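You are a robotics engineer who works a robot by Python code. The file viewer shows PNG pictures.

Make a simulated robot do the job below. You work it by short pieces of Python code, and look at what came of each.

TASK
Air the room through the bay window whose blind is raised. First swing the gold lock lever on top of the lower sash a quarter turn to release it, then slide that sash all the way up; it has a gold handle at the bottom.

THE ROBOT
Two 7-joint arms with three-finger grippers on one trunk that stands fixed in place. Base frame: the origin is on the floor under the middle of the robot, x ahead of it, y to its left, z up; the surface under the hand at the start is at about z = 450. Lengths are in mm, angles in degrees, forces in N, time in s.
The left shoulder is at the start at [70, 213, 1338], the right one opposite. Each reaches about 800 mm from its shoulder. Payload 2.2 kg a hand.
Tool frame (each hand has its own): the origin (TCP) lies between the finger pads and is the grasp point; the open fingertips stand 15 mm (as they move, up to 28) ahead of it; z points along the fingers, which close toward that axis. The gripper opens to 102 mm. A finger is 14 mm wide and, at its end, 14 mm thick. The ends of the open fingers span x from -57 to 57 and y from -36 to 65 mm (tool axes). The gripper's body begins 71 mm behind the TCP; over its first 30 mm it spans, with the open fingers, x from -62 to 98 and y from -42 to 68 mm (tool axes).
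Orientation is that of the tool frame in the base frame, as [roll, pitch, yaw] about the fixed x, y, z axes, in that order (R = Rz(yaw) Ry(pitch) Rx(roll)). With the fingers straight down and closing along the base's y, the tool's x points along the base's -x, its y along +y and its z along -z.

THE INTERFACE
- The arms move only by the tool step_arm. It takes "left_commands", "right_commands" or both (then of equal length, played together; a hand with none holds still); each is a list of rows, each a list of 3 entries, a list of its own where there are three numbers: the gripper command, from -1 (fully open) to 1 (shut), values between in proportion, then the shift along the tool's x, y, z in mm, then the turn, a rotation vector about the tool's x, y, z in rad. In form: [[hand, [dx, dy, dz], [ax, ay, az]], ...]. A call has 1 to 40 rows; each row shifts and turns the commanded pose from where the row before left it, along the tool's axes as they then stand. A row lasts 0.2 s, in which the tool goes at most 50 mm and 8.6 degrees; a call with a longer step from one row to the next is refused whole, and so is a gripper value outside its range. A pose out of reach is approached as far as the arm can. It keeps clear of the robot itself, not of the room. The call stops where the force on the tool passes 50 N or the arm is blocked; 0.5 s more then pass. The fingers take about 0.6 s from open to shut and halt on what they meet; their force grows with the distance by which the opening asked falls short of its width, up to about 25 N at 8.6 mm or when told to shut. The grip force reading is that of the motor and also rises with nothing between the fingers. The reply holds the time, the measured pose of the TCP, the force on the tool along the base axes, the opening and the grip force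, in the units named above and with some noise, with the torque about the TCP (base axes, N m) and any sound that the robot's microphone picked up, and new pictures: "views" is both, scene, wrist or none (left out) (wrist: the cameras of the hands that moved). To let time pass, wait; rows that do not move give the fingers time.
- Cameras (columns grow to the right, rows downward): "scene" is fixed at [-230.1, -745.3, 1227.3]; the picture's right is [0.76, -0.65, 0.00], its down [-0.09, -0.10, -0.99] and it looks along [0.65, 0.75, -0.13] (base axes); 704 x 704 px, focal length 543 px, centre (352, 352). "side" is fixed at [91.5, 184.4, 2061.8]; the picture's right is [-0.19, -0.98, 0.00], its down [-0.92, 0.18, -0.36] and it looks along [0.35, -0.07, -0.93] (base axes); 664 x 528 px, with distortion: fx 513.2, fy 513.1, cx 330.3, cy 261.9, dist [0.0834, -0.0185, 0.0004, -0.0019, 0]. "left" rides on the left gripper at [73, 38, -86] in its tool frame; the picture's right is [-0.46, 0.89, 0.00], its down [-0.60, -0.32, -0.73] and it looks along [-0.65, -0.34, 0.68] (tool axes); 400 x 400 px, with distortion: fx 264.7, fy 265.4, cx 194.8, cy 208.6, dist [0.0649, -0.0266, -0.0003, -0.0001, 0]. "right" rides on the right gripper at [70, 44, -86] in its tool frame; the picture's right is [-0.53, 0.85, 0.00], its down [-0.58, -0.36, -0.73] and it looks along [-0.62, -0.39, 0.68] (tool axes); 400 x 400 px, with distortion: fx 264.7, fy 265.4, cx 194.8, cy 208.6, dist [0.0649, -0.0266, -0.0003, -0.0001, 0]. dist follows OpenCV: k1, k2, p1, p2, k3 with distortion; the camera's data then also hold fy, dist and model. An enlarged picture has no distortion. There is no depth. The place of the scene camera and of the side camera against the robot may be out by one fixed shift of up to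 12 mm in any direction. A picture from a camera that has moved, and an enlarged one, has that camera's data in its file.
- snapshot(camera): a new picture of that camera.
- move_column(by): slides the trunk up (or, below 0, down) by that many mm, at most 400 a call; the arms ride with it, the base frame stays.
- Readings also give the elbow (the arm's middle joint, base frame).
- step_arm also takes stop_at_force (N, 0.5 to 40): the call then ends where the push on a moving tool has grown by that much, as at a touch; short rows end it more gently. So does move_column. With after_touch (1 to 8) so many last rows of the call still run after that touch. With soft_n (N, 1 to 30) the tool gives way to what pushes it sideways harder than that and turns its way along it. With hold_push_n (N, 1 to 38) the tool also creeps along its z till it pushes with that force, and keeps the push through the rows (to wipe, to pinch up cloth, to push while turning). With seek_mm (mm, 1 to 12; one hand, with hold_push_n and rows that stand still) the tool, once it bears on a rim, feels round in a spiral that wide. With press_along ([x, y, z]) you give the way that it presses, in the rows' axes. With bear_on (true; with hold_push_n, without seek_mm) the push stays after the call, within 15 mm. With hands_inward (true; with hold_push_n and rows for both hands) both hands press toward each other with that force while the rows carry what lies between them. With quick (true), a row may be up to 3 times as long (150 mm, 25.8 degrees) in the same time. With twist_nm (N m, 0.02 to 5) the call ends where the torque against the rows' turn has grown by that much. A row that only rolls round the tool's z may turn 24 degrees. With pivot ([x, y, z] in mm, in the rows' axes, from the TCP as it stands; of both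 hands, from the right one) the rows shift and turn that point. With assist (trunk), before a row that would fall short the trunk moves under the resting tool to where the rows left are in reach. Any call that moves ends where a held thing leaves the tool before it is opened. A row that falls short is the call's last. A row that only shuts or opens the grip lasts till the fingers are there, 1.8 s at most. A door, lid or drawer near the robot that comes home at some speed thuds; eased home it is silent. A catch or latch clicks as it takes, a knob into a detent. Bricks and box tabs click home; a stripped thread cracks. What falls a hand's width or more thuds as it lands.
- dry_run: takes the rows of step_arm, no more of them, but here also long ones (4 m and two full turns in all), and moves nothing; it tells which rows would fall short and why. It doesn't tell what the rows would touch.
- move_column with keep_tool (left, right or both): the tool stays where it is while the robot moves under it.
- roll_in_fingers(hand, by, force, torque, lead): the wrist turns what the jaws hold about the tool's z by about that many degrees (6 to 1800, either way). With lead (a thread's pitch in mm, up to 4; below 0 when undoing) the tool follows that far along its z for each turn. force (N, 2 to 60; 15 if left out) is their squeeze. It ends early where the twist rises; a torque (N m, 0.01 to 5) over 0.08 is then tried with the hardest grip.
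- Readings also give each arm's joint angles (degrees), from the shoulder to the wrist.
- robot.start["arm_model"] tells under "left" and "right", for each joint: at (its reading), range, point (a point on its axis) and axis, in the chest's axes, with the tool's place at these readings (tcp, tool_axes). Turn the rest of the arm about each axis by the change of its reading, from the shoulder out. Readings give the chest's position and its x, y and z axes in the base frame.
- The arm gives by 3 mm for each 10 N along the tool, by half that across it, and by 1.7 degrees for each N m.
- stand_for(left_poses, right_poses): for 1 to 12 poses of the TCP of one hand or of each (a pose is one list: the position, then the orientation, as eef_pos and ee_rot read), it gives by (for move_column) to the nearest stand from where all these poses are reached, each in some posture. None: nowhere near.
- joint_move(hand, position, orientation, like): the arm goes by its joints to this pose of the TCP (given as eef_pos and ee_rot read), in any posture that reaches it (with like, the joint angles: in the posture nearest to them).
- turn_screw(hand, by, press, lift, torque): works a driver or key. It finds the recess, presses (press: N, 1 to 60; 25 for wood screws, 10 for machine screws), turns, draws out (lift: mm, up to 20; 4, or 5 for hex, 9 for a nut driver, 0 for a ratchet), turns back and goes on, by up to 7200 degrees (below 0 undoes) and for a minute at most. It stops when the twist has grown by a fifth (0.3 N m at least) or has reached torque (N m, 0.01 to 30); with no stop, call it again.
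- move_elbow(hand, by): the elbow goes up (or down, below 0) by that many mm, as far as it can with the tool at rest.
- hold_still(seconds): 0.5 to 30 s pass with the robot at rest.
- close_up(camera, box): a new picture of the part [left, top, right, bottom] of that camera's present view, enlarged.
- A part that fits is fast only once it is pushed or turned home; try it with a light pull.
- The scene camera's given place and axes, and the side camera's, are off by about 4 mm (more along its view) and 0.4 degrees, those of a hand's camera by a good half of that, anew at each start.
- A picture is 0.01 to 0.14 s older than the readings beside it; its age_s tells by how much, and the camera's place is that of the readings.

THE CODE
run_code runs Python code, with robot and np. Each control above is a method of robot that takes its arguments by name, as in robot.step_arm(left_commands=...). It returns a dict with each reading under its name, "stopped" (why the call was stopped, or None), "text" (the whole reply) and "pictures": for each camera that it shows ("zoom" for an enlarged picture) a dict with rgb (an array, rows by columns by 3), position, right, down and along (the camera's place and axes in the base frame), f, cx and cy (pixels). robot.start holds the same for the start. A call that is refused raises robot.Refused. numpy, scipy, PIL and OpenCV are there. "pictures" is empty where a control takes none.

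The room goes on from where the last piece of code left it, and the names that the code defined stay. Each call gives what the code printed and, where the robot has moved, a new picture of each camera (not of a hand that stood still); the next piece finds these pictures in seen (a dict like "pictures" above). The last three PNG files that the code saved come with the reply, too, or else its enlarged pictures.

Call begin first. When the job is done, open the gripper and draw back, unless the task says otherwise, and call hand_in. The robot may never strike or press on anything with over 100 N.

Request:
begin()

```text
The code runs in /workdir/runs/start0.
time: 0.0
left_eef_pos: [302.9, 453.3, 1482.2]
left_ee_rot: [180.0, 0.0, 179.9]
left_force: [0.2, 0.6, 0.7]
left_wrist_torque: [0.04, 0.01, -0.02]
left_width: 100.0
left_grasp_force: 0.1
left_joint angles: [9.8, 136.0, 8.9, 77.1, 134.1, -115.2, -2.9]
left_elbow: [61.4, 418.6, 1559.5]
right_eef_pos: [303.9, -172.4, 1516.2]
right_ee_rot: [180.0, 0.1, 179.9]
right_force: [-0.3, 0.1, -0.5]
right_wrist_torque: [0.0, 0.02, 0.0]
right_width: 99.6
right_grasp_force: 0.1
right_joint angles: [164.0, 34.6, -112.4, 88.0, -30.8, 115.2, -124.9]
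right_elbow: [152.2, -362.9, 1583.4]
trunk travel left (down, up): [-875.0, 65.0]
chest position: [0.9, 0.2, 1338.5]
chest axes: [[1.0, 0.0002, 0.0], [-0.0002, 1.0, 0.0], [0.0, 0.0, 1.0]]
at 0 s; pictures: scene, right, left, side
```

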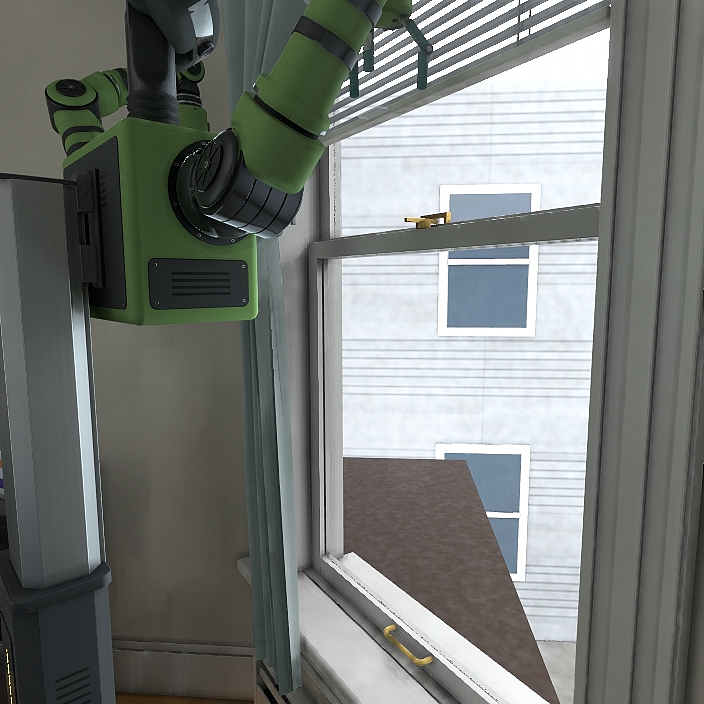

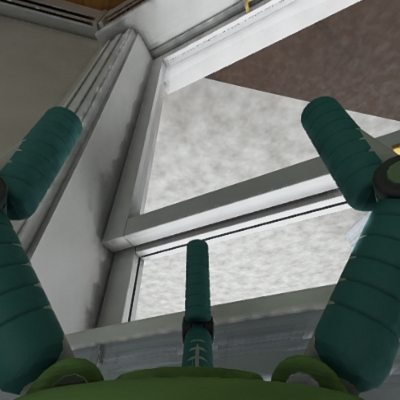

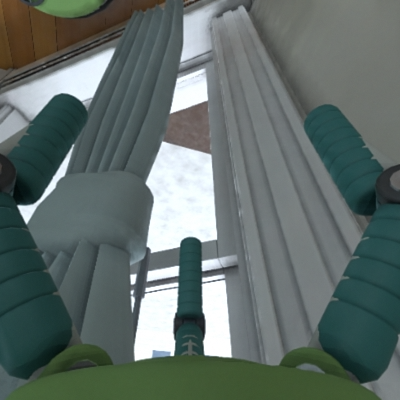

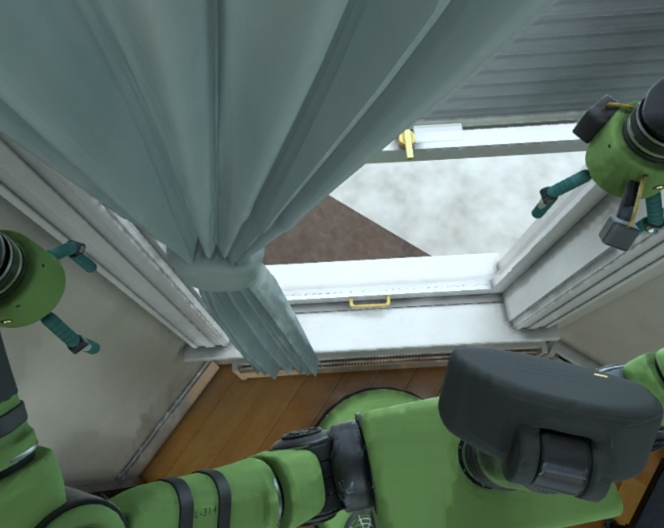

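```python
print(robot.start.keys())
for k,v in robot.start['pictures'].items():
    print(k,{a:b for a,b in v.items() if a!='rgb'})
print(robot.start['arm_model'])
z1=robot.close_up(camera='scene',box=[385,175,475,265])
z2=robot.close_up(camera='side',box=[370,105,450,185])
z3=robot.close_up(camera='scene',box=[360,595,460,695])
print({a:b for a,b in z1['pictures']['zoom'].items() if a!='rgb'}, z1['pictures']['zoom']['rgb'].shape)
print(z1['text'])
```

```text
dict_keys(['stopped', 'text', 'time', 'left_eef_pos', 'left_ee_rot', 'left_force', 'left_wrist_torque', 'left_width', 'left_grasp_force', 'left_joint angles', 'left_elbow', 'right_eef_pos', 'right_ee_rot', 'right_force', 'right_wrist_torque', 'right_width', 'right_grasp_force', 'right_joint angles', 'right_elbow', 'trunk travel left (down, up)', 'chest position', 'chest axes', 'pictures', 'arm_model'])
scene {'position': array([-230.1, -745.3, 1227.3]), 'right': array([ 0.7591, -0.6509,  0.    ]), 'down': array([-0.0856, -0.0998, -0.9913]), 'along': array([ 0.6453,  0.7525, -0.1315]), 'f': 542.9, 'cx': 352.0, 'cy': 352.0, 'age_s': 0.075}
right {'position': array([ 232.2, -128.7, 1600.9]), 'right': array([0.5356, 0.8445, 0.0019]), 'down': array([ 0.5754, -0.3665,  0.7311]), 'along': array([ 0.6182, -0.3905, -0.6822]), 'f': 264.7, 'cx': 194.8, 'cy': 208.6, 'fy': 265.4, 'dist': array([ 0.0649, -0.0266, -0.0003, -0.0001,  0.    ]), 'model': 'radial', 'age_s': 0.054}
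left {'position': array([ 230.1,  491.5, 1567.1]), 'right': array([4.649e-01, 8.854e-01, 6.000e-04]), 'down': array([ 0.6038, -0.3175,  0.7312]), 'along': array([ 0.6476, -0.3395, -0.6822]), 'f': 264.7, 'cx': 194.8, 'cy': 208.6, 'fy': 265.4, 'dist': array([ 0.0649, -0.0266, -0.0003, -0.0001,  0.    ]), 'model': 'radial', 'age_s': 0.038}
side {'position': array([  91.5,  184.4, 2061.8]), 'right': array([-0.194, -0.981,  0.   ]), 'down': array([-0.9163,  0.1812, -0.357 ]), 'along': array([ 0.3503, -0.0693, -0.9341]), 'f': 513.2, 'cx': 330.3, 'cy': 261.9, 'fy': 513.1, 'dist': array([ 0.0834, -0.0185,  0.0004, -0.0019,  0.    ]), 'model': 'radial', 'age_s': 0.038}
{'left': {'at': [9.81, 135.96, 8.93, 77.14, 134.07, -115.17, -2.92], 'range': [[-66.0, 170.0], [-23.0, 147.0], [-147.0, 147.0], [2.0, 144.0], [-164.0, 164.0], [-115.0, 115.0], [-172.0, 172.0]], 'point': [[70.0, 146.2, 0.0], [70.0, 213.2, 0.0], [58.9, 276.1, 64.1], [60.5, 419.7, 221.5], [131.5, 444.0, 277.5], [302.6, 452.7, 358.0], [302.6, 452.7, 303.0]], 'axis': [[0.0, -1.0, 0.0], [0.9854, 0.0, 0.1703], [0.1225, -0.6951, -0.7084], [0.2699, 0.7102, -0.6502], [-0.9039, -0.0459, -0.4253], [0.0508, -0.9987, -0.0001], [-0.0001, -0.0001, 1.0]], 'slides': [False, False, False, False, False, False, False], 'tcp': [302.6, 452.7, 144.5], 'tool_axes': [[-1.0, 0.0002, -0.0001], [0.0002, 1.0, 0.0001], [0.0001, 0.0001, -1.0]]}, 'right': {'at': [163.97, 34.64, -112.37, 88.04, -30.84, 115.16, -124.92], 'range': [[-66.0, 170.0], [-23.0, 147.0], [-147.0, 147.0], [2.0, 144.0], [-164.0, 164.0], [-115.0, 115.0], [-172.0, 172.0]], 'point': [[70.0, -146.3, 0.0], [70.0, -213.3, 0.0], [90.5, -264.7, 71.5], [153.2, -362.9, 250.0], [205.4, -314.0, 310.3], [303.5, -173.7, 391.2], [303.6, -173.6, 336.2]], 'axis': [[0.0, -1.0, 0.0], [0.9611, 0.0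, -0.2761], [0.2272, -0.5685, 0.7907], [-0.8291, 0.313, 0.4633], [0.5184, 0.7409, 0.427], [-0.8193, 0.5734, -0.0004], [0.0014, 0.0014, -1.0]], 'slides': [False, False, False, False, False, False, False], 'tcp': [303.8, -173.4, 177.7], 'tool_axes': [[-1.0, 0.0011, -0.0014], [0.0011, 1.0, 0.0014], [0.0014, 0.0014, -1.0]]}}
{'position': array([-230.1, -745.3, 1227.3]), 'right': array([ 0.7591, -0.6509,  0.    ]), 'down': array([-0.0856, -0.0998, -0.9913]), 'along': array([ 0.6453,  0.7525, -0.1315]), 'f': 4246.7, 'cx': -258.1, 'cy': 1384.5, 'age_s': 0.075} (704, 704, 3)
7.82 times; it has an f, cx and cy of its own
at 0 s; pictures: 002_zoom.png, 003_zoom.png, 004_zoom.png
```

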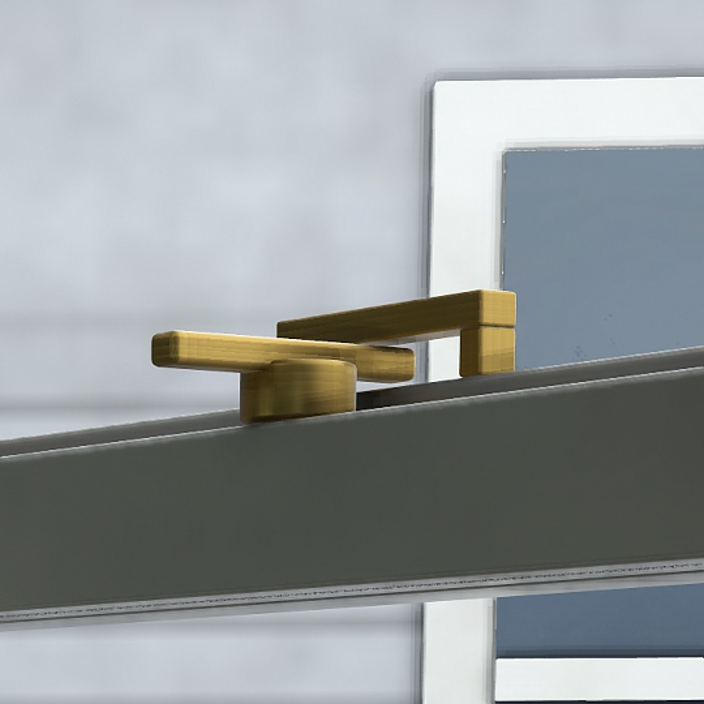

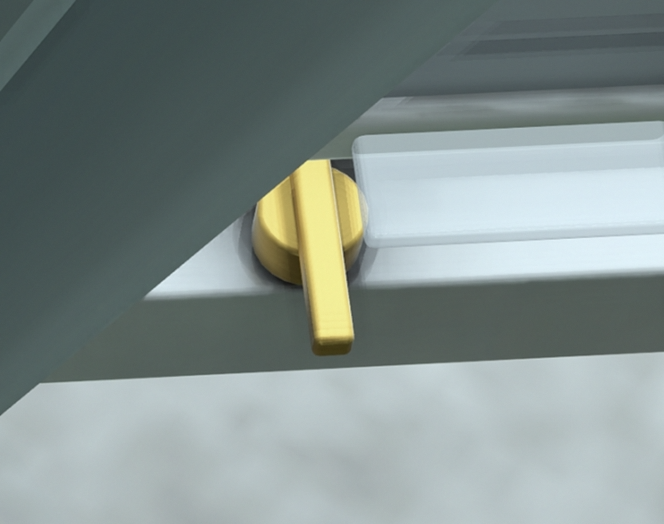

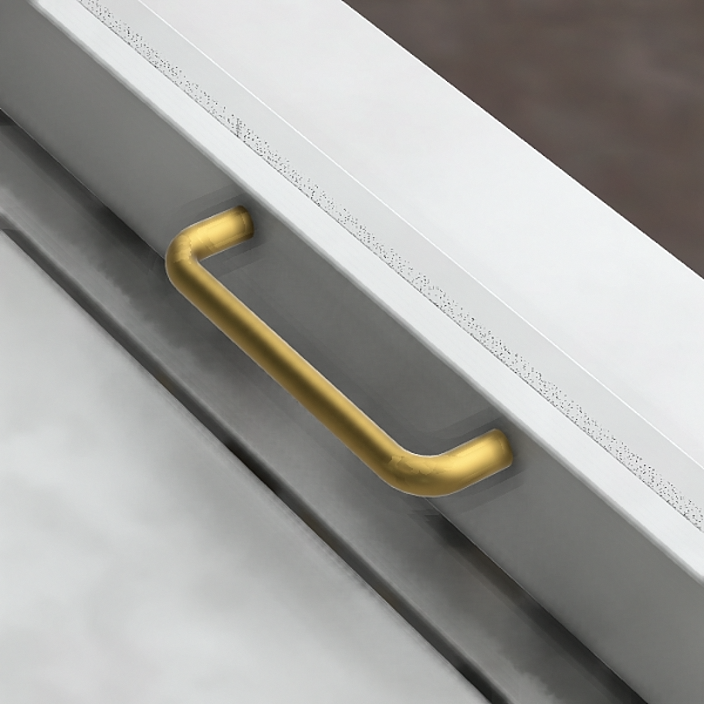

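```python
import cv2, time
from scipy.spatial.transform import Rotation as Rot
from PIL import Image
np.set_printoptions(precision=1,suppress=True)
def ray(p,u,v):
    fx=p['f'];fy=p.get('fy',fx)
    if p.get('dist') is not None:
        K=np.array([[fx,0,p['cx']],[0,fy,p['cy']],[0,0,1.]])
        x,y=cv2.undistortPoints(np.array([[[u,v]]],float),K,np.array(p['dist'],float))[0,0]
    else: x,y=(u-p['cx'])/fx,(v-p['cy'])/fy
    d=p['right']*x+p['down']*y+p['along']
    return np.array(p['position'],float),d/np.linalg.norm(d)
def tri(*obs):
    A=np.zeros((3,3));b=np.zeros(3);rs=[]
    for p,u,v in obs:
        o,d=ray(p,u,v);M=np.eye(3)-np.outer(d,d);A+=M;b+=M@o;rs.append((o,d))
    X=np.linalg.solve(A,b)
    return X,np.array([np.linalg.norm(np.cross(X-o,d)) for o,d in rs])
def proj(p,X):
    X=np.array(X,float)-p['position'];c=np.array([X@p['right'],X@p['down'],X@p['along']])
    x,y=c[0]/c[2],c[1]/c[2]
    if p.get('dist') is not None:
        k1,k2,p1,p2,k3=p['dist'];r2=x*x+y*y;s=1+k1*r2+k2*r2*r2+k3*r2**3
        x,y=x*s+2*p1*x*y+p2*(r2+2*x*x),y*s+p1*(r2+2*y*y)+2*p2*x*y
    return np.array([p['f']*x+p['cx'],p.get('fy',p['f'])*y+p['cy']])
def plane(p,u,v,ax,val):
    o,d=ray(p,u,v);return o+d*(val-o[ax])/d[ax]
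Z1,Z2,Z3=[z['pictures']['zoom'] for z in (z1,z2,z3)]
S=robot.start['pictures']
print('lever tip top',tri((Z1,160,333),(Z2,333,338)))
print('hub top',tri((Z1,298,360),(Z2,311,209)))
z4=robot.close_up(camera='side',box=[325,265,415,340]);Z4=z4['pictures']['zoom']
z5=robot.close_up(camera='scene',box=[280,0,640,360]);Z5=z5['pictures']['zoom']
z6=robot.close_up(camera='side',box=[340,0,664,260]);Z6=z6['pictures']['zoom']
```

```text
lever tip top (array([ 514.2,  -30.4, 1342.2]), array([1.1, 1.1]))
hub top (array([ 555.1,  -36.3, 1337.9]), array([0.3, 0.3]))
at 0 s; pictures: 005_zoom.png, 006_zoom.png, 007_zoom.png
```

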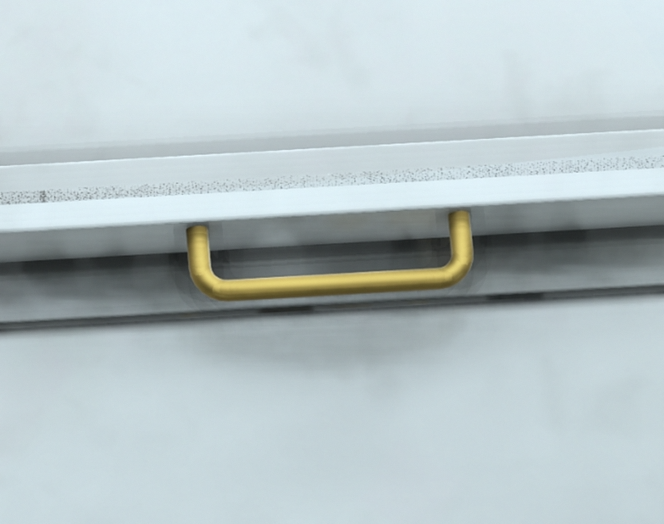

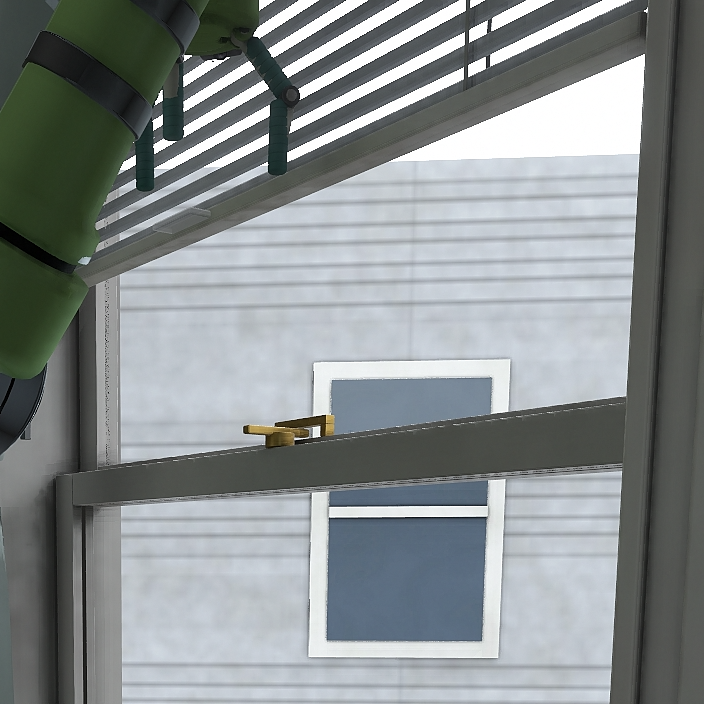

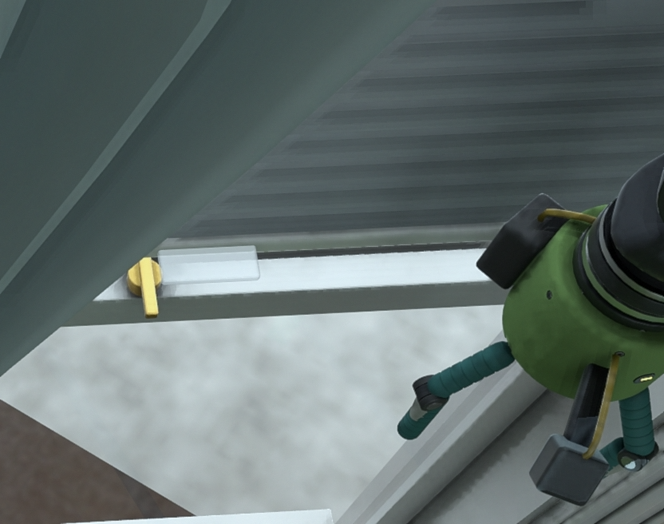

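```python
print('handle foot L',tri((Z3,243,221),(Z4,197,229)))
print('handle foot R',tri((Z3,503,447),(Z4,459,213)))
print('handle corner L',tri((Z3,181,257),(Z4,205,284)))
print('handle corner R',tri((Z3,422,476),(Z4,457,274)))
print('blind tab', tri((Z5,207,210),(Z6,258,280)), tri((Z5,155,229),(Z6,160,283)))
# top rail front-top edge
for uv in [(95,303),(260,297),(500,283)]:
    print('rail', plane(Z6,*uv,2,1322))
for uv in [(148,298),(664,272)]:
    print('rail z2', plane(Z2,*uv,2,1322))
for uv in [(0,234),(664,195)]:
    print('botrail', plane(Z4,*uv,2,550))
```

```text
handle foot L (array([552.4,  26.1, 478.1]), array([0.9, 0.9]))
handle foot R (array([536.3, -93.8, 478.3]), array([0.8, 0.8]))
handle corner L (array([526.7,  27.6, 476.7]), array([1.3, 1.3]))
handle corner R (array([509. , -86.7, 478.4]), array([1.8, 1.8]))
blind tab (array([ 430.3,  -55.7, 1510.1]), array([5.1, 5.1])) (array([ 434.2,    9.6, 1512.6]), array([0., 0.]))
rail [ 544.9    5.9 1322. ]
rail [ 524.2 -128.2 1322. ]
rail [ 498.8 -326.3 1322. ]
rail z2 [ 547.6    5.9 1322. ]
rail z2 [ 529.6 -125.1 1322. ]
botrail [545.2 119.  550. ]
botrail [ 506.  -171.3  550. ]
at 0 s; pictures: none, as the robot has not moved
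```

```python
WA=np.radians(-7.7)
n_=np.array([np.cos(WA),np.sin(WA),0]);t_=np.array([-np.sin(WA),np.cos(WA),0]);k_=np.array([0,0,1.])
Wm=np.stack([n_,t_,k_],1)
def W(n,t,z): return Wm@np.array([n,t,z],float)
def iW(X): return Wm.T@np.array(X,float)
last=dict(robot.start)
def upd(r):
    global last
    last={**last,**r}; return r
def pose(h='right',r=None):
    r=r or last
    return np.array(r[h+'_eef_pos'],float),Rot.from_euler('xyz',r[h+'_ee_rot'],degrees=True).as_matrix()
def mkrows(p,R,wps,g,step=30,astep=6):
    rows=[]
    for q,Q in wps:
        q=np.array(q,float);rv=Rot.from_matrix(R.T@Q).as_rotvec()
        N=max(1,int(np.ceil(max(np.linalg.norm(q-p)/step,np.degrees(np.linalg.norm(rv))/astep))))
        d=(q-p)/N
        for i in range(N):
            rows.append([float(g),(R.T@d).tolist(),(rv/N).tolist()]);R=R@Rot.from_rotvec(rv/N).as_matrix()
        p=q
    return rows
def rep(h='right',r=None):
    r=r or last
    print('t',r['time'],'stopped',r['stopped'],'| W pos',iW(r[h+'_eef_pos']),'rot',r[h+'_ee_rot'],'F(W)',iW(r[h+'_force']),'T',r[h+'_wrist_torque'],'w',r[h+'_width'],'gf',r[h+'_grasp_force'],'\n   q',r[h+'_joint angles'],'elbow W',iW(r[h+'_elbow']),'chest z',r['chest position'][2])
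    for l in r['text'].split('\n'):
        if not any(l.startswith(s) for s in ('left_','right_','time','chest','trunk','at ')): print('   >>',l)
def go(wps,g,h='right',step=30,astep=6,tail=0,**kw):
    p,R=pose(h);rows=mkrows(p,R,wps,g,step,astep)+[[float(g),[0,0,0],[0,0,0]]]*tail
    r=upd(robot.step_arm(**{h+'_commands':rows},**kw));rep(h,r);return r
def dry(wps,g,h='right',step=30,astep=6):
    p,R=pose(h);rows=mkrows(p,R,wps,g,step,astep)
    return robot.dry_run(**{h+'_commands':rows})['text']
AM=robot.start['arm_model']
def fk(h,q,chest=None):
    m=AM[h];T=np.eye(4);pts=[]
    for i in range(7):
        a=np.array(m['axis'][i]);a=a/np.linalg.norm(a);pt=np.array(m['point'][i])
        pts.append((T@np.r_[pt,1])[:3])
        Ri=Rot.from_rotvec(a*np.radians(q[i]-m['at'][i])).as_matrix()
        Ti=np.eye(4);Ti[:3,:3]=Ri;Ti[:3,3]=pt-Ri@pt;T=T@Ti
    c=np.array(last['chest position'] if chest is None else chest)
    return (T@np.r_[m['tcp'],1])[:3]+c,T[:3,:3]@np.array(m['tool_axes']).T,np.array(pts)+c
# room landmarks
sd=S['side'];sc=S['scene']
print('left wall floor',[iW(plane(sd,*uv,2,0)) for uv in [(215,367),(142,478)]])
print('sill corners',[iW(plane(sd,*uv,2,450)) for uv in [(186,360),(558,338),(503,303),(515,327)]])
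print('curtain bottom', iW(tri((sd,316,372),(sc,290,692))[0]),tri((sd,316,372),(sc,290,692))[1])
p,R=pose()
Rn=Rot.from_euler('z',40,degrees=True).as_matrix()@R
print(dry([(p+[0,30,-20],Rn)],-1))
```

```text
left wall floor [array([435.9, 629.2,   0. ]), array([ 56.6, 878.8,   0. ])]
sill corners [array([382.9, 623.9, 450. ]), array([ 382.6, -540.5,  450. ]), array([ 504.9, -392.1,  450. ]), array([ 424.4, -415. ,  450. ])]
curtain bottom [345.  224.2 322.2] [5.7 5.7]
every row is in reach
at 0 s; pictures: scene, side
```

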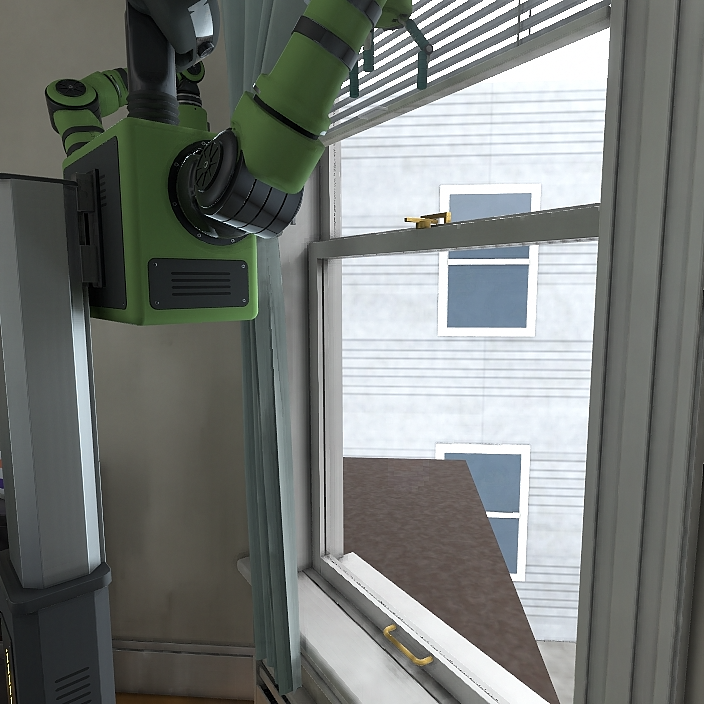

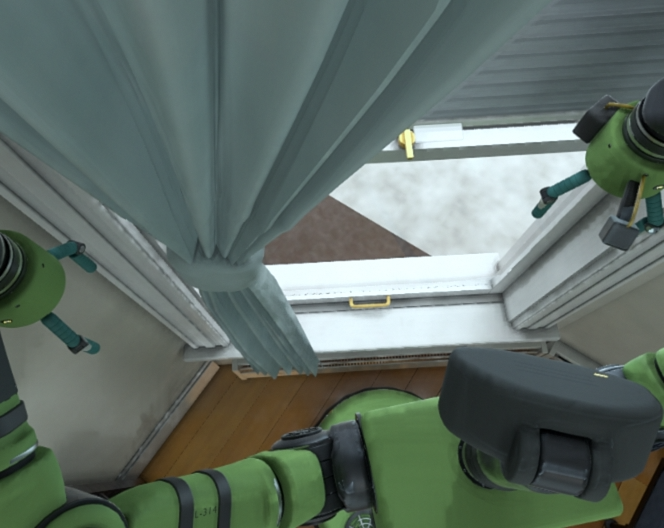

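```python
def planeW(p,u,v,ax,val):
    o,d=ray(p,u,v);o=iW(o);d=iW(d);return o+d*(val-o[ax])/d[ax]
print('curtain edge',[planeW(sd,*uv,0,360) for uv in [(560,0),(400,130),(262,255),(316,372)]])
p,R=pose()
Rn=Rot.from_euler('z',35,degrees=True).as_matrix()@R
r=go([(p+[-15,0,-20],Rn)],-1,views='wrist')
P=r['pictures']['right'];c=proj(P,[560,-36,1340]);print(c)
def zoom(cam,c,h):
    z=robot.close_up(camera=cam,box=[int(c[0]-h),int(c[1]-h),int(c[0]+h),int(c[1]+h)]);return z['pictures']['zoom']
ZA=zoom('right',c,40)
```

```text
curtain edge [array([ 360. ,   15.2, 1780.6]), array([ 360. ,  109.2, 1639.2]), array([ 360. ,  280.8, 1337.1]), array([360. , 228.3, 192. ])]
t 1.6 stopped None | W pos [ 310.5 -133.6 1494.4] rot [179.9, 0.3, -145.2] F(W) [ 0.6 -0.   0. ] T [0.01, 0.03, -0.01] w 99.6 gf 0.0 
   q [157.5, 39.8, -101.1, 95.6, -33.1, 115.5, -150.3] elbow W [ 220.1 -357.9 1565.1] chest z 1338.2
   >> right joints allow a turn about the tool's z of: [330.0, -20.0]
[273. 251.]
at 2 s; pictures: scene, right, side, 011_zoom.png
```

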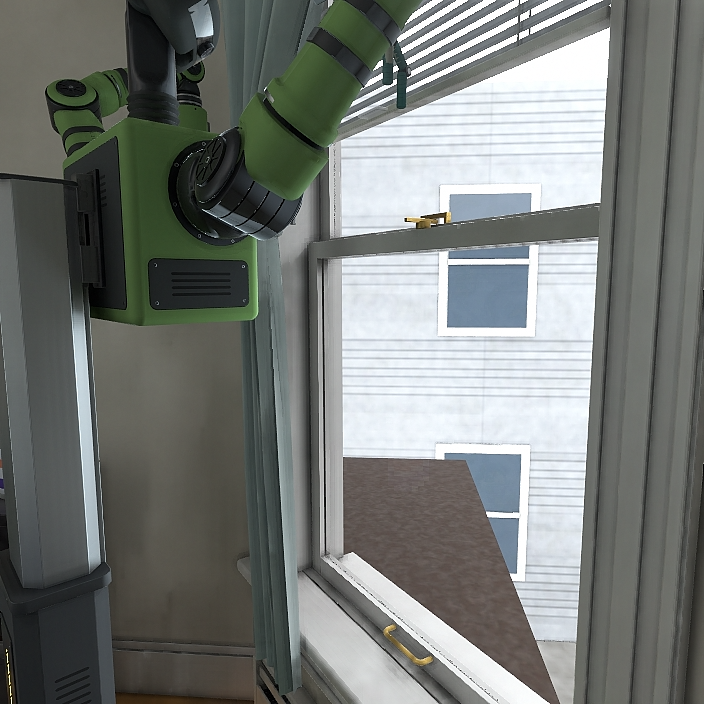

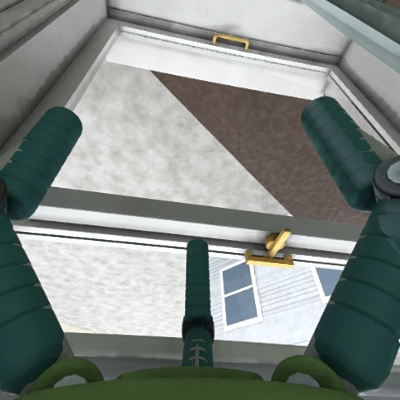

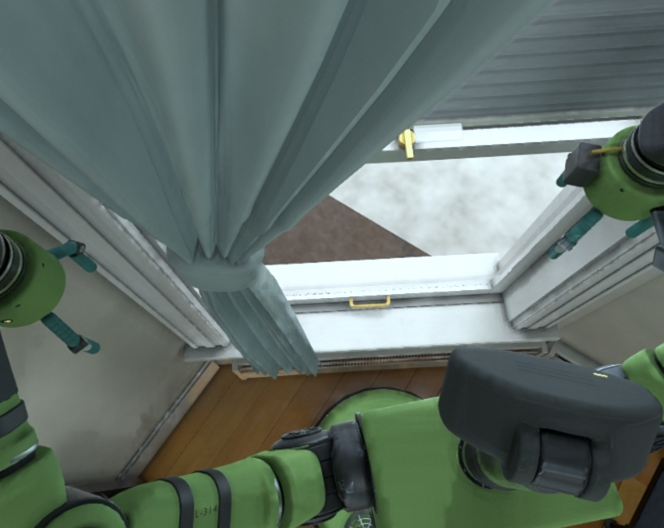

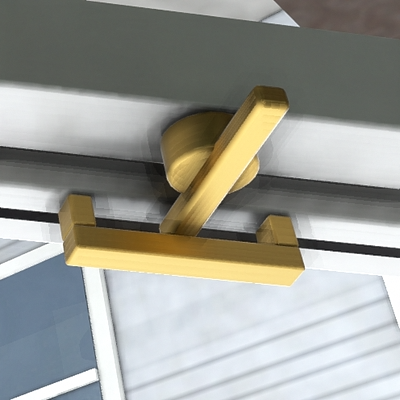

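```python
def triW(*o):
    X,e=tri(*o);return iW(X),e
print('tip top',triW((Z1,160,333),(Z2,333,338),(ZA,271,99)), triW((Z1,160,333),(ZA,271,99)))
print('hub top',triW((Z1,298,360),(Z2,311,209),(ZA,213,170)))
print('keeper near post top outer front corner',triW((Z1,481,290),(ZA,75,246)))
print('keeper far top front corner',triW((Z1,278,322),(ZA,305,269)))
for nm,uv,z in [('tipL',(256,96),1344),('tipR',(288,103),1344),('far end',(183,233),1344),('hubL',(167,168),1337),('hubR',(259,170),1337),('rail front',(0,80),1322),('rail front',(400,122),1322),('rail back',(0,146),1322),('rail back',(400,196),1322)]:
    print(nm,planeW(ZA,*uv,2,z))
for uv in [(160,333),(160,367),(241,423),(356,412),(100,444),(700,367),(0,612),(700,562)]:
    print(uv,planeW(Z1,*uv,0,514),planeW(Z1,*uv,0,539),planeW(Z1,*uv,0,555))
ZB=zoom('right',(230,42),35)
Image.fromarray(ZA['rgb']).resize((800,800),Image.LANCZOS).save('a.png')
Image.fromarray(ZB['rgb']).resize((800,800),Image.LANCZOS).save('b.png')
```

```text
tip top (array([ 511.8,   38.9, 1340.8]), array([1. , 3.3, 4.3])) (array([ 508.8,   37.7, 1340.4]), array([2.4, 2.4]))
hub top (array([ 553.4,   39. , 1336.7]), array([1.7, 2.3, 3.9]))
keeper near post top outer front corner (array([ 577.4,    0.6, 1351.3]), array([1., 1.]))
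keeper far top front corner (array([ 579.6,   79.3, 1351.1]), array([2.4, 2.4]))
tipL [ 501.4   30.9 1344. ]
tipR [ 502.8   41.4 1344. ]
far end [ 573.4   37.8 1344. ]
hubL [ 548.9   24.  1337. ]
hubR [ 544.8   53.  1337. ]
rail front [ 533.4  -33.4 1322. ]
rail front [ 531.3   98.7 1322. ]
rail back [ 566.6  -23.8 1322. ]
rail back [ 570.2  119.6 1322. ]
(160, 333) [ 514.    40.6 1341.8] [ 539.    72.1 1346.3] [ 555.    92.3 1349.1]
(160, 367) [ 514.    40.4 1333.9] [ 539.    72.  1338.1] [ 555.    92.1 1340.7]
(241, 423) [ 514.    10.1 1318.6] [ 539.    40.5 1322.2] [ 555.    59.9 1324.5]
(356, 412) [ 514.  -30. 1318.] [ 539.    -1.2 1321.5] [ 555.    17.2 1323.8]
(100, 444) [ 514.    63.3 1317.7] [ 539.    95.7 1321.2] [ 555.   116.5 1323.5]
(700, 367) [ 514.  -135.1 1318.7] [ 539.  -110.4 1322.2] [ 555.   -94.6 1324.5]
(0, 612) [ 514.   103.5 1279.3] [ 539.   137.5 1281.3] [ 555.   159.2 1282.6]
(700, 562) [ 514.  -136.7 1279.7] [ 539.  -112.1 1281.7] [ 555.   -96.3 1283. ]
at 2 s; pictures: a.png, b.png
```

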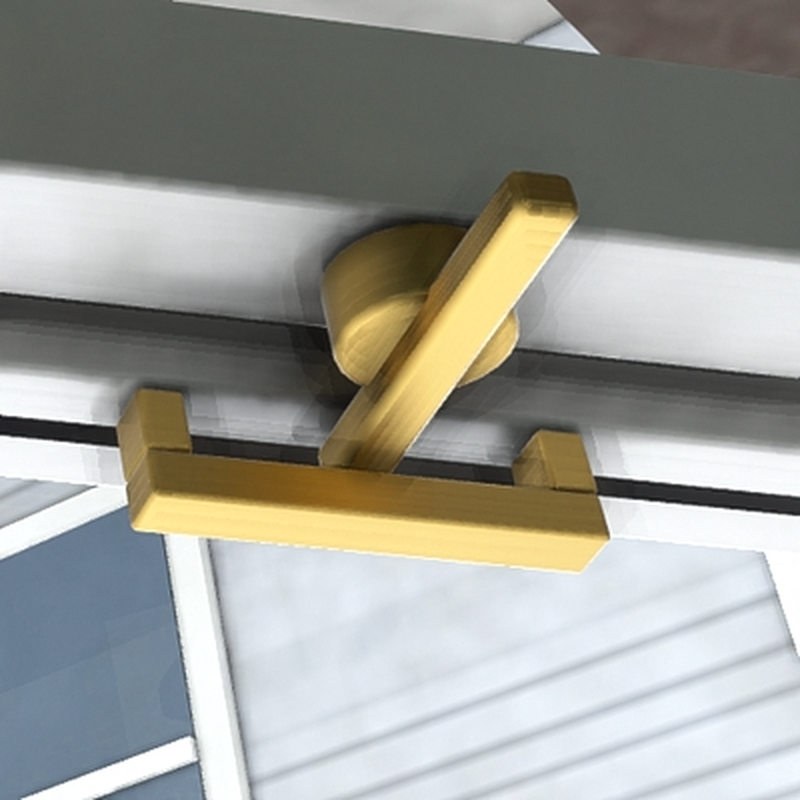

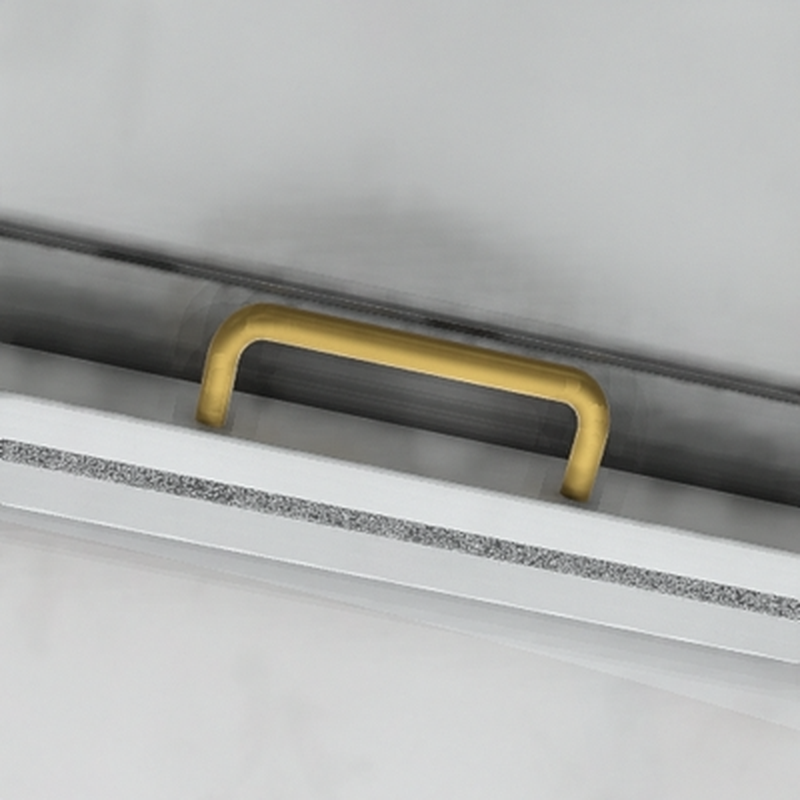

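```python
def ori(pitch,yaw=0,roll=0):
    # tool z toward the window, pitched down; tool y up; yaw about vertical (+ = pointing left)
    a=np.radians(pitch);z=np.array([np.cos(a),0,-np.sin(a)]);y=np.array([np.sin(a),0,np.cos(a)]);x=np.cross(y,z)
    return Wm@Rot.from_euler('z',yaw,degrees=True).as_matrix()@np.stack([x,y,z],1)@Rot.from_euler('z',roll,degrees=True).as_matrix()
def eul(R): return Rot.from_matrix(R).as_euler('xyz',degrees=True).tolist()
from scipy.optimize import least_squares
def ik(h,p,R,q0,chest=None,w=0.02):
    rg=np.array(AM[h]['range']);q0=np.clip(np.array(q0,float),rg[:,0]+1,rg[:,1]-1)
    def f(q):
        a,A,_=fk(h,q,chest);return np.r_[a-p,200*Rot.from_matrix(R.T@A).as_rotvec(),w*(q-q0)]
    s=least_squares(f,q0,bounds=(rg[:,0],rg[:,1]));return s.x,np.linalg.norm(s.fun[:6])
p,R=pose();print(fk('right',last['right_joint angles'])[0],p)
tgt=W(420,0,1375);Rt=ori(20,15)
rng=np.random.default_rng(0);rg=np.array(AM['right']['range'])
for i in range(14):
    q,e=ik('right',tgt,Rt,rng.uniform(rg[:,0],rg[:,1]))
    if e<1: print(q,'elbow',iW(fk('right',q)[2][3]),'wrist',iW(fk('right',q)[2][5]))
mid=(W(340,-110,1400),ori(55,15,45))
for wp in ([(tgt,Rt)],[mid,(tgt,Rt)]):
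    p,R=pose();rows=mkrows(p,R,wp,1);q=last['right_joint angles']
    print(robot.dry_run(right_commands=rows)['text'])
    for j,rw in enumerate(rows):
        p=p+R@rw[1];R=R@Rot.from_rotvec(rw[2]).as_matrix();q,e=ik('right',p,R,q)
        if j%3==0 or j==len(rows)-1: print(j,q,round(e,1),iW(p),'el',iW(fk('right',q)[2][3]),'wr',iW(fk('right',q)[2][5]))
```

```text
[ 290.2 -174.  1496.2] [ 289.8 -174.  1494.4]
right hand would fall short: row 19, 20, 21, 22 (row 19: joint 4 at its end (1 is at the shoulder); short by 10.0 mm and 6.0 degrees; the last pose is in reach with the trunk moved by -50.0 mm; with assist the robot looks for a place from which the rows are in reach)
0 [ 158.    41.6 -102.2   97.8  -33.4  111.  -146.3] 0.0 [ 315.5 -127.5 1489. ] el [ 219.5 -366.5 1562.3] wr [ 310.5 -141.7 1701.9]
3 [ 159.3   46.6 -104.6  104.5  -35.7   97.9 -133.3] 0.0 [ 330.4 -109.3 1472.7] el [ 212.2 -388.6 1548.3] wr [ 306.3 -159.6 1678.8]
6 [ 161.2   51.4 -107.3  113.1  -40.6   84.1 -118.2] 0.0 [ 345.3  -91.1 1456.4] el [ 203.2 -408.4 1533.9] wr [ 294.8 -170.  1648.2]
9 [ 163.9   54.7 -110.9  122.8  -49.    70.2  -99.6] 0.0 [ 360.3  -72.9 1440.1] el [ 193.7 -422.  1523.6] wr [ 278.7 -170.3 1611.7]
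12 [ 167.2   54.9 -115.8  132.5  -62.8   57.5  -74.6] 0.0 [ 375.2  -54.7 1423.8] el [ 185.  -424.2 1525.3] wr [ 260.8 -158.7 1571. ]
15 [ 169.2   49.7 -120.4  141.   -84.5   49.8  -39.3] 0.0 [ 390.1  -36.4 1407.6] el [ 181.5 -406.7 1545.6] wr [ 244.1 -134.5 1528.6]
18 [ 169.    36.8 -123.3  144.  -104.3   51.2   -0.5] 7.3 [ 405.1  -18.2 1391.3] el [ 184.2 -353.4 1586.4] wr [ 236.6  -94.1 1495.1]
21 [ 169.8   17.5 -126.3  144.  -115.9   57.9   37.9] 7.1 [ 420.   -0. 1375.] el [ 176.8 -260.8 1625.1] wr [ 229.8  -45.3 1454.6]
right hand would fall short: row 36, 38 (row 36: joint 4 at its end (1 is at the shoulder); short by 6.0 mm and 3.0 degrees; the last pose is in reach with the trunk moved by -50.0 mm; with assist the robot looks for a place from which the rows are in reach)
0 [ 158.4   41.  -102.8   97.   -32.4  113.2 -145.5] 0.0 [ 311.6 -132.8 1491. ] el [ 218.4 -364.2 1564.5] wr [ 311.3 -140.3 1704.4]
3 [ 161.    44.2 -106.9  100.4  -31.5  106.9 -130.8] 0.0 [ 314.7 -130.2 1480.9] el [ 208.4 -379.6 1557.9] wr [ 311.8 -157.2 1692.7]
6 [ 164.2   47.5 -110.9  104.6  -31.5  100.3 -115.6] 0.0 [ 317.9 -127.7 1470.8] el [ 196.6 -394.8 1550.4] wr [ 306.8 -172.2 1679.3]
9 [ 167.9   50.5 -114.8  109.5  -32.5   93.6  -99.7] 0.0 [ 321.  -125.2 1460.7] el [ 183.6 -408.7 1542.8] wr [ 297.1 -183.7 1664.6]
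12 [ 170.    53.7 -115.9  114.7  -35.5   88.2  -81.5] 0.0 [ 324.2 -122.6 1450.6] el [ 176.1 -421.1 1532.6] wr [ 283.9 -190.6 1648.9]
15 [ 170.    56.5 -114.1  120.   -40.3   84.3  -61.1] 0.0 [ 327.4 -120.1 1440.5] el [ 174.7 -430.8 1521.7] wr [ 268.8 -191.8 1632.9]
18 [ 170.    58.  -112.5  125.1  -45.6   81.4  -40. ] 0.0 [ 330.5 -117.6 1430.3] el [ 173.5 -435.6 1516. ] wr [ 253.4 -187.1 1616.9]
21 [ 170.    57.8 -111.2  129.6  -50.8   79.7  -18.3] 0.0 [ 333.7 -115.1 1420.2] el [ 173. -435. 1517.] wr [ 239.4 -176.6 1601.6]
24 [ 170.    55.8 -110.6  133.2  -55.3   79.     3.7] 0.0 [ 336.8 -112.5 1410.1] el [ 173.3 -428.3 1525.3] wr [ 228.4 -161.1 1587.5]
27 [ 170.    52.1 -110.8  135.6  -58.7   79.1   25.4] 0.0 [ 340. -110. 1400.] el [ 174.2 -415.3 1539.7] wr [ 221.7 -141.8 1574.9]
30 [ 167.4   44.2 -110.3  139.9  -72.9   72.8   25.9] 0.0 [ 364.   -77.  1392.5] el [ 185.1 -383.1 1565.2] wr [ 214.7 -105.8 1542.4]
33 [ 164.4   35.9 -112.   143.6  -90.6   69.1   28.9] 0.0 [ 388.  -44. 1385.] el [ 199.2 -345.  1585.8] wr [ 213.9  -77.7 1503.9]
36 [ 164.    25.1 -118.7  144.  -108.8   65.1   32.4] 6.0 [ 412.   -11.  1377.5] el [ 203.6 -293.6 1607.4] wr [ 224.8  -51.8 1468. ]
37 [ 164.9   20.7 -122.2  144.  -115.8   63.2   35. ] 7.1 [ 420.    0. 1375.] el [ 200.1 -272.7 1614.9] wr [ 229.8  -45.3 1454.6]
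at 2 s; pictures: scene, side
```

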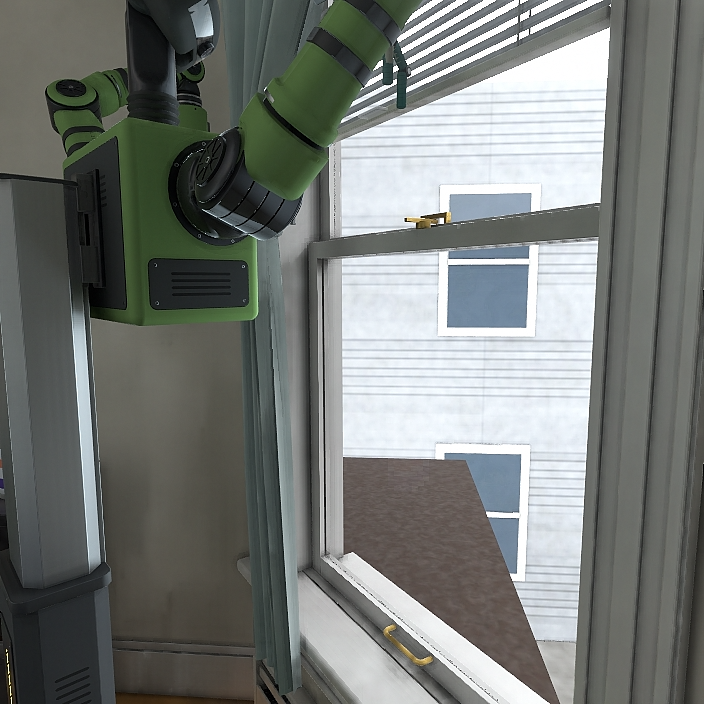

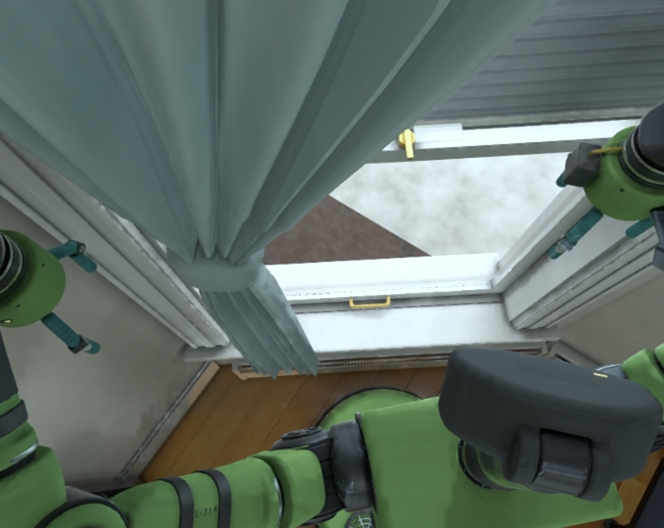

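```python
r=upd(robot.move_column(by=-180));rep();print(r['left_force'],r['left_eef_pos'])
def sim(wp,g=1,every=4):
    p,R=pose();rows=mkrows(p,R,wp,g);q=last['right_joint angles']
    print(len(rows),robot.dry_run(right_commands=rows[:40])['text'])
    for j,rw in enumerate(rows):
        p=p+R@rw[1];R=R@Rot.from_rotvec(rw[2]).as_matrix();q,e=ik('right',p,R,q)
        if j%every==0 or j==len(rows)-1: print(j,q,round(e,1),iW(p),'el',iW(fk('right',q)[2][3]),'wr',iW(fk('right',q)[2][5]))
tgt=W(430,20,1365);Rt=ori(20,10)
sim([(tgt,Rt)])
```

```text
t 4.4 stopped None | W pos [ 309.4 -134.3 1316. ] rot [-179.9, 0.4, -145.2] F(W) [ 0.3  0.4 -1. ] T [-0.01, -0.03, 0.03] w 99.6 gf 0.1 
   q [158.5, 39.6, -102.5, 95.7, -32.7, 115.0, -150.9] elbow W [ 217.7 -358.9 1388.9] chest z 1158.6
[0.2, 0.6, 0.8] [302.9, 452.0, 1302.7]
23 every row is in reach
0 [ 159.2   40.4 -103.3   95.7  -32.9  111.9 -147.5] 0.0 [ 314.6 -127.6 1318.1] el [ 214.3 -362.1 1388.1] wr [ 308.4 -140.8 1531.1]
4 [ 162.2   43.1 -105.9   97.7  -35.    98.4 -131.4] 0.0 [ 335.6 -100.7 1326.7] el [ 202.4 -375.8 1383.9] wr [ 301.2 -158.1 1529.4]
8 [ 166.3   45.2 -109.   103.4  -39.9   83.2 -112. ] 0.0 [ 356.6  -73.9 1335.2] el [ 187.2 -386.6 1381.8] wr [ 283.5 -160.7 1516. ]
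12 [ 170.    44.7 -111.4  110.5  -50.1   69.2  -86.4] 0.0 [ 377.6  -47.1 1343.7] el [ 174.  -386.9 1386.4] wr [ 261.6 -144.  1494.5]
16 [ 170.    40.4 -110.   116.1  -67.7   62.7  -52.3] 0.0 [ 398.5  -20.2 1352.2] el [ 173.4 -368.5 1400.4] wr [ 242.3 -106.2 1469.7]
20 [ 170.    30.2 -110.5  116.9  -83.9   64.7  -16.9] 0.0 [ 419.5    6.6 1360.7] el [ 172.  -321.7 1426.9] wr [ 232.3  -49.2 1447. ]
22 [ 170.    23.2 -111.5  114.6  -88.6   68.2   -1.4] 0.0 [ 430.   20. 1365.] el [ 170.2 -287.7 1440.1] wr [ 232.4  -14.9 1438. ]
at 4 s; pictures: scene, right, left, side
```

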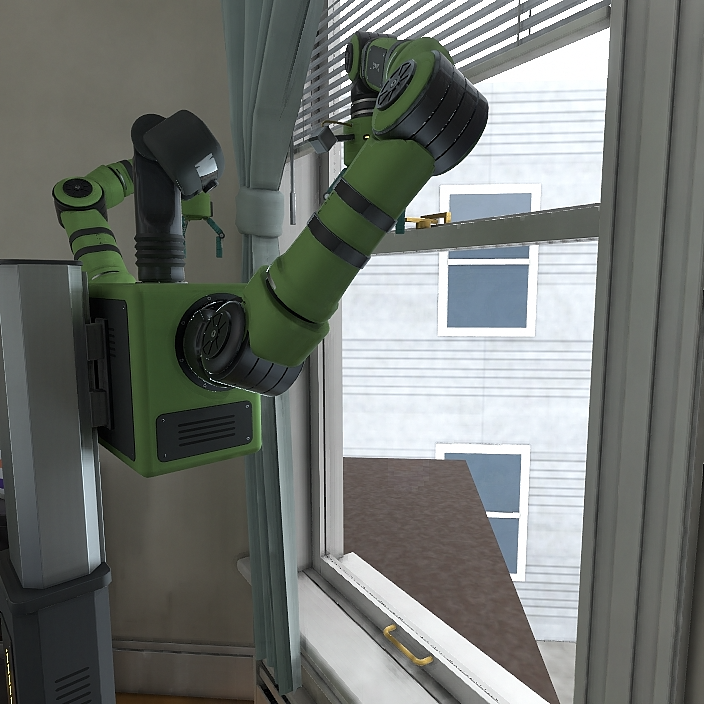

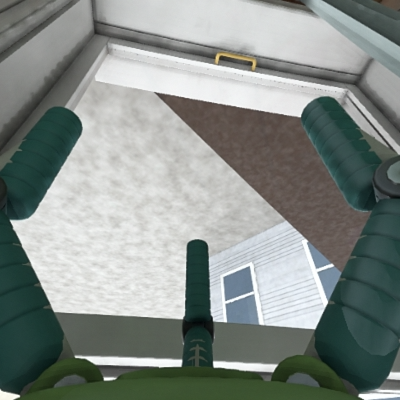

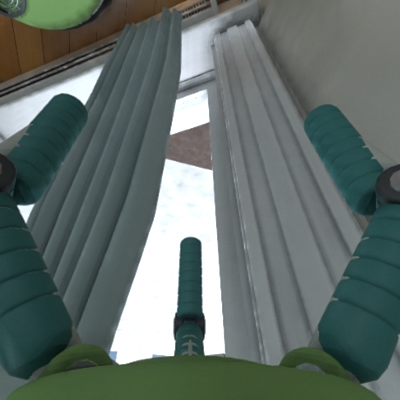

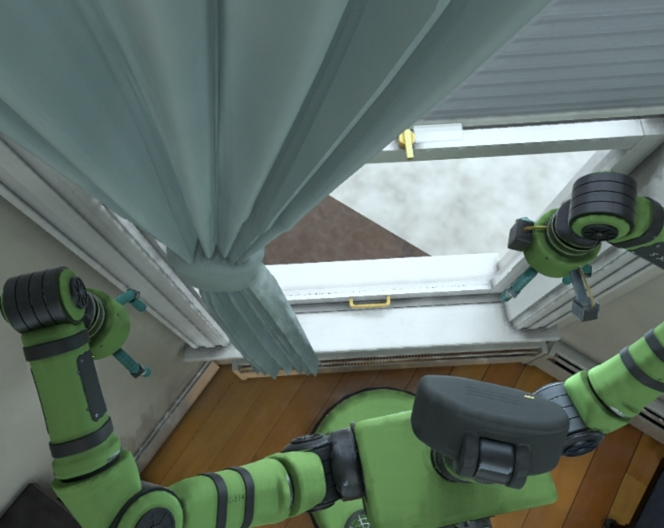

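```python
sd2=dict(sd);sd2['position']=sd['position']-np.array([0,0,178.4])
X,e=tri((sd,520,234),(sd2,582,163));p,R=pose();print('2nd box in tool',R.T@(X-p),e)
X,e=tri((sd,586,310),(seen['scene'],320,137));print('cam box in tool',R.T@(X-p),e)
tgt=W(425,20,1355);Rt=ori(15,10)
r=go([(tgt,Rt)],1,views='wrist',step=25,astep=5)
```

```text
2nd box in tool [ -57.1   23.3 -104.4] [0.3 0.3]
cam box in tool [ 67.5  45.8 -91.7] [1.2 1.2]
t 10.4 stopped None | W pos [ 425.2   21.2 1353.4] rot [105.2, 0.2, 92.2] F(W) [ 1.2  0.3 -0.5] T [0.02, -0.06, -0.01] w 0.0 gf 24.8 
   q [152.8, 26.7, -93.2, 120.5, -103.8, 86.0, 3.5] elbow W [ 240.9 -294.4 1406.6] chest z 1156.8
   >> right joints allow a turn about the tool's z of: [180.0, -170.0]
at 10 s; pictures: scene, right, side
```

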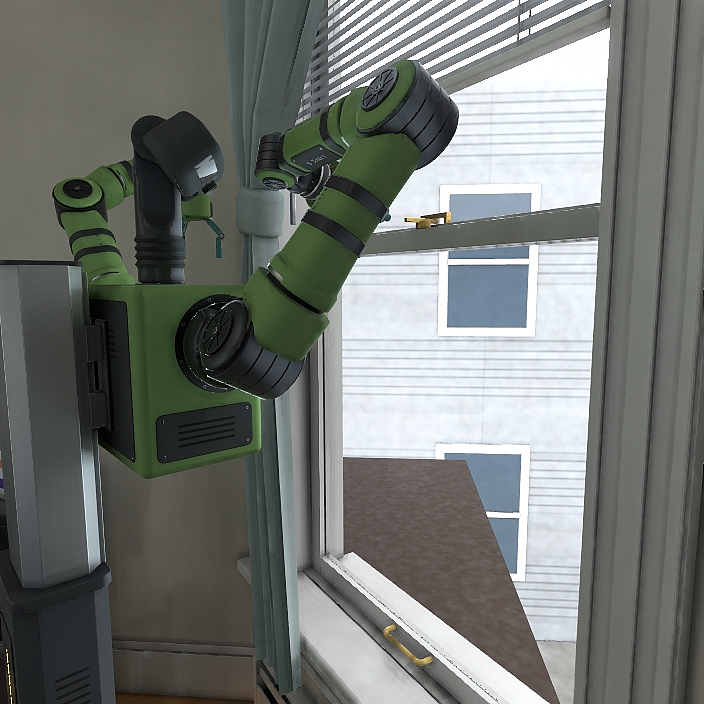

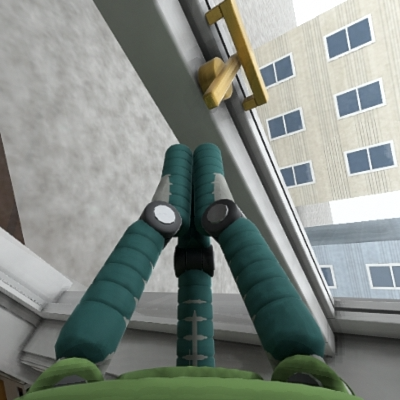

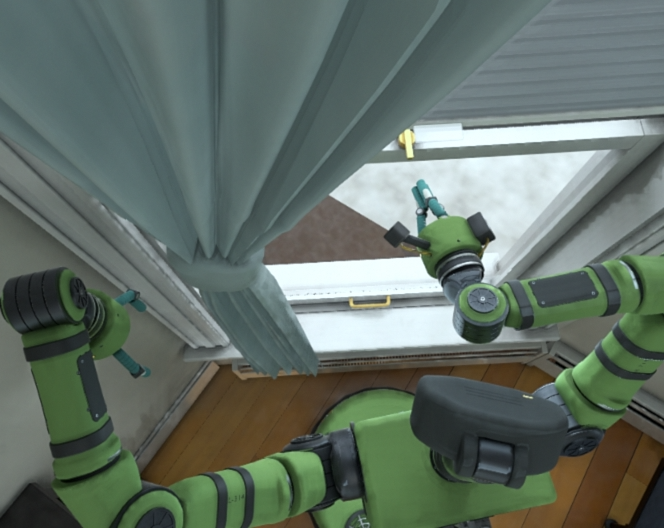

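```python
ZC=zoom('right',(215,100),75)
ZD=zoom('side',(415,165),42)
ZE=zoom('scene',(410,215),45)
p,R=pose()
for d in (0,15,28):
    X=p+R@[0,0,d];print(d,iW(X),proj(ZC,X),proj(ZD,X),proj(ZE,X))
for X in [W(510,38,1341),W(553,38,1341)]: print(proj(ZC,X),proj(ZD,X),proj(ZE,X))
Image.fromarray(ZC['rgb']).resize((800,800),Image.LANCZOS).save('a.png');Image.fromarray(ZD['rgb']).save('b.png');Image.fromarray(ZE['rgb']).save('c.png')
```

```text
0 [ 425.2   21.2 1353.4] [148.9 438.1] [418.4 493.6] [ 56.5 285.3]
15 [ 439.5   23.6 1349.5] [148.6 382.1] [398.3 450.5] [102.3 309.2]
28 [ 451.8   25.8 1346.1] [148.3 340.1] [381.3 413.8] [141.2 329.6]
[180.1 173. ] [303.1 228. ] [310.1 373.6]
[222.  112.3] [284.2  87.6] [450.5 384.6]
at 10 s; pictures: a.png, b.png, c.png
```

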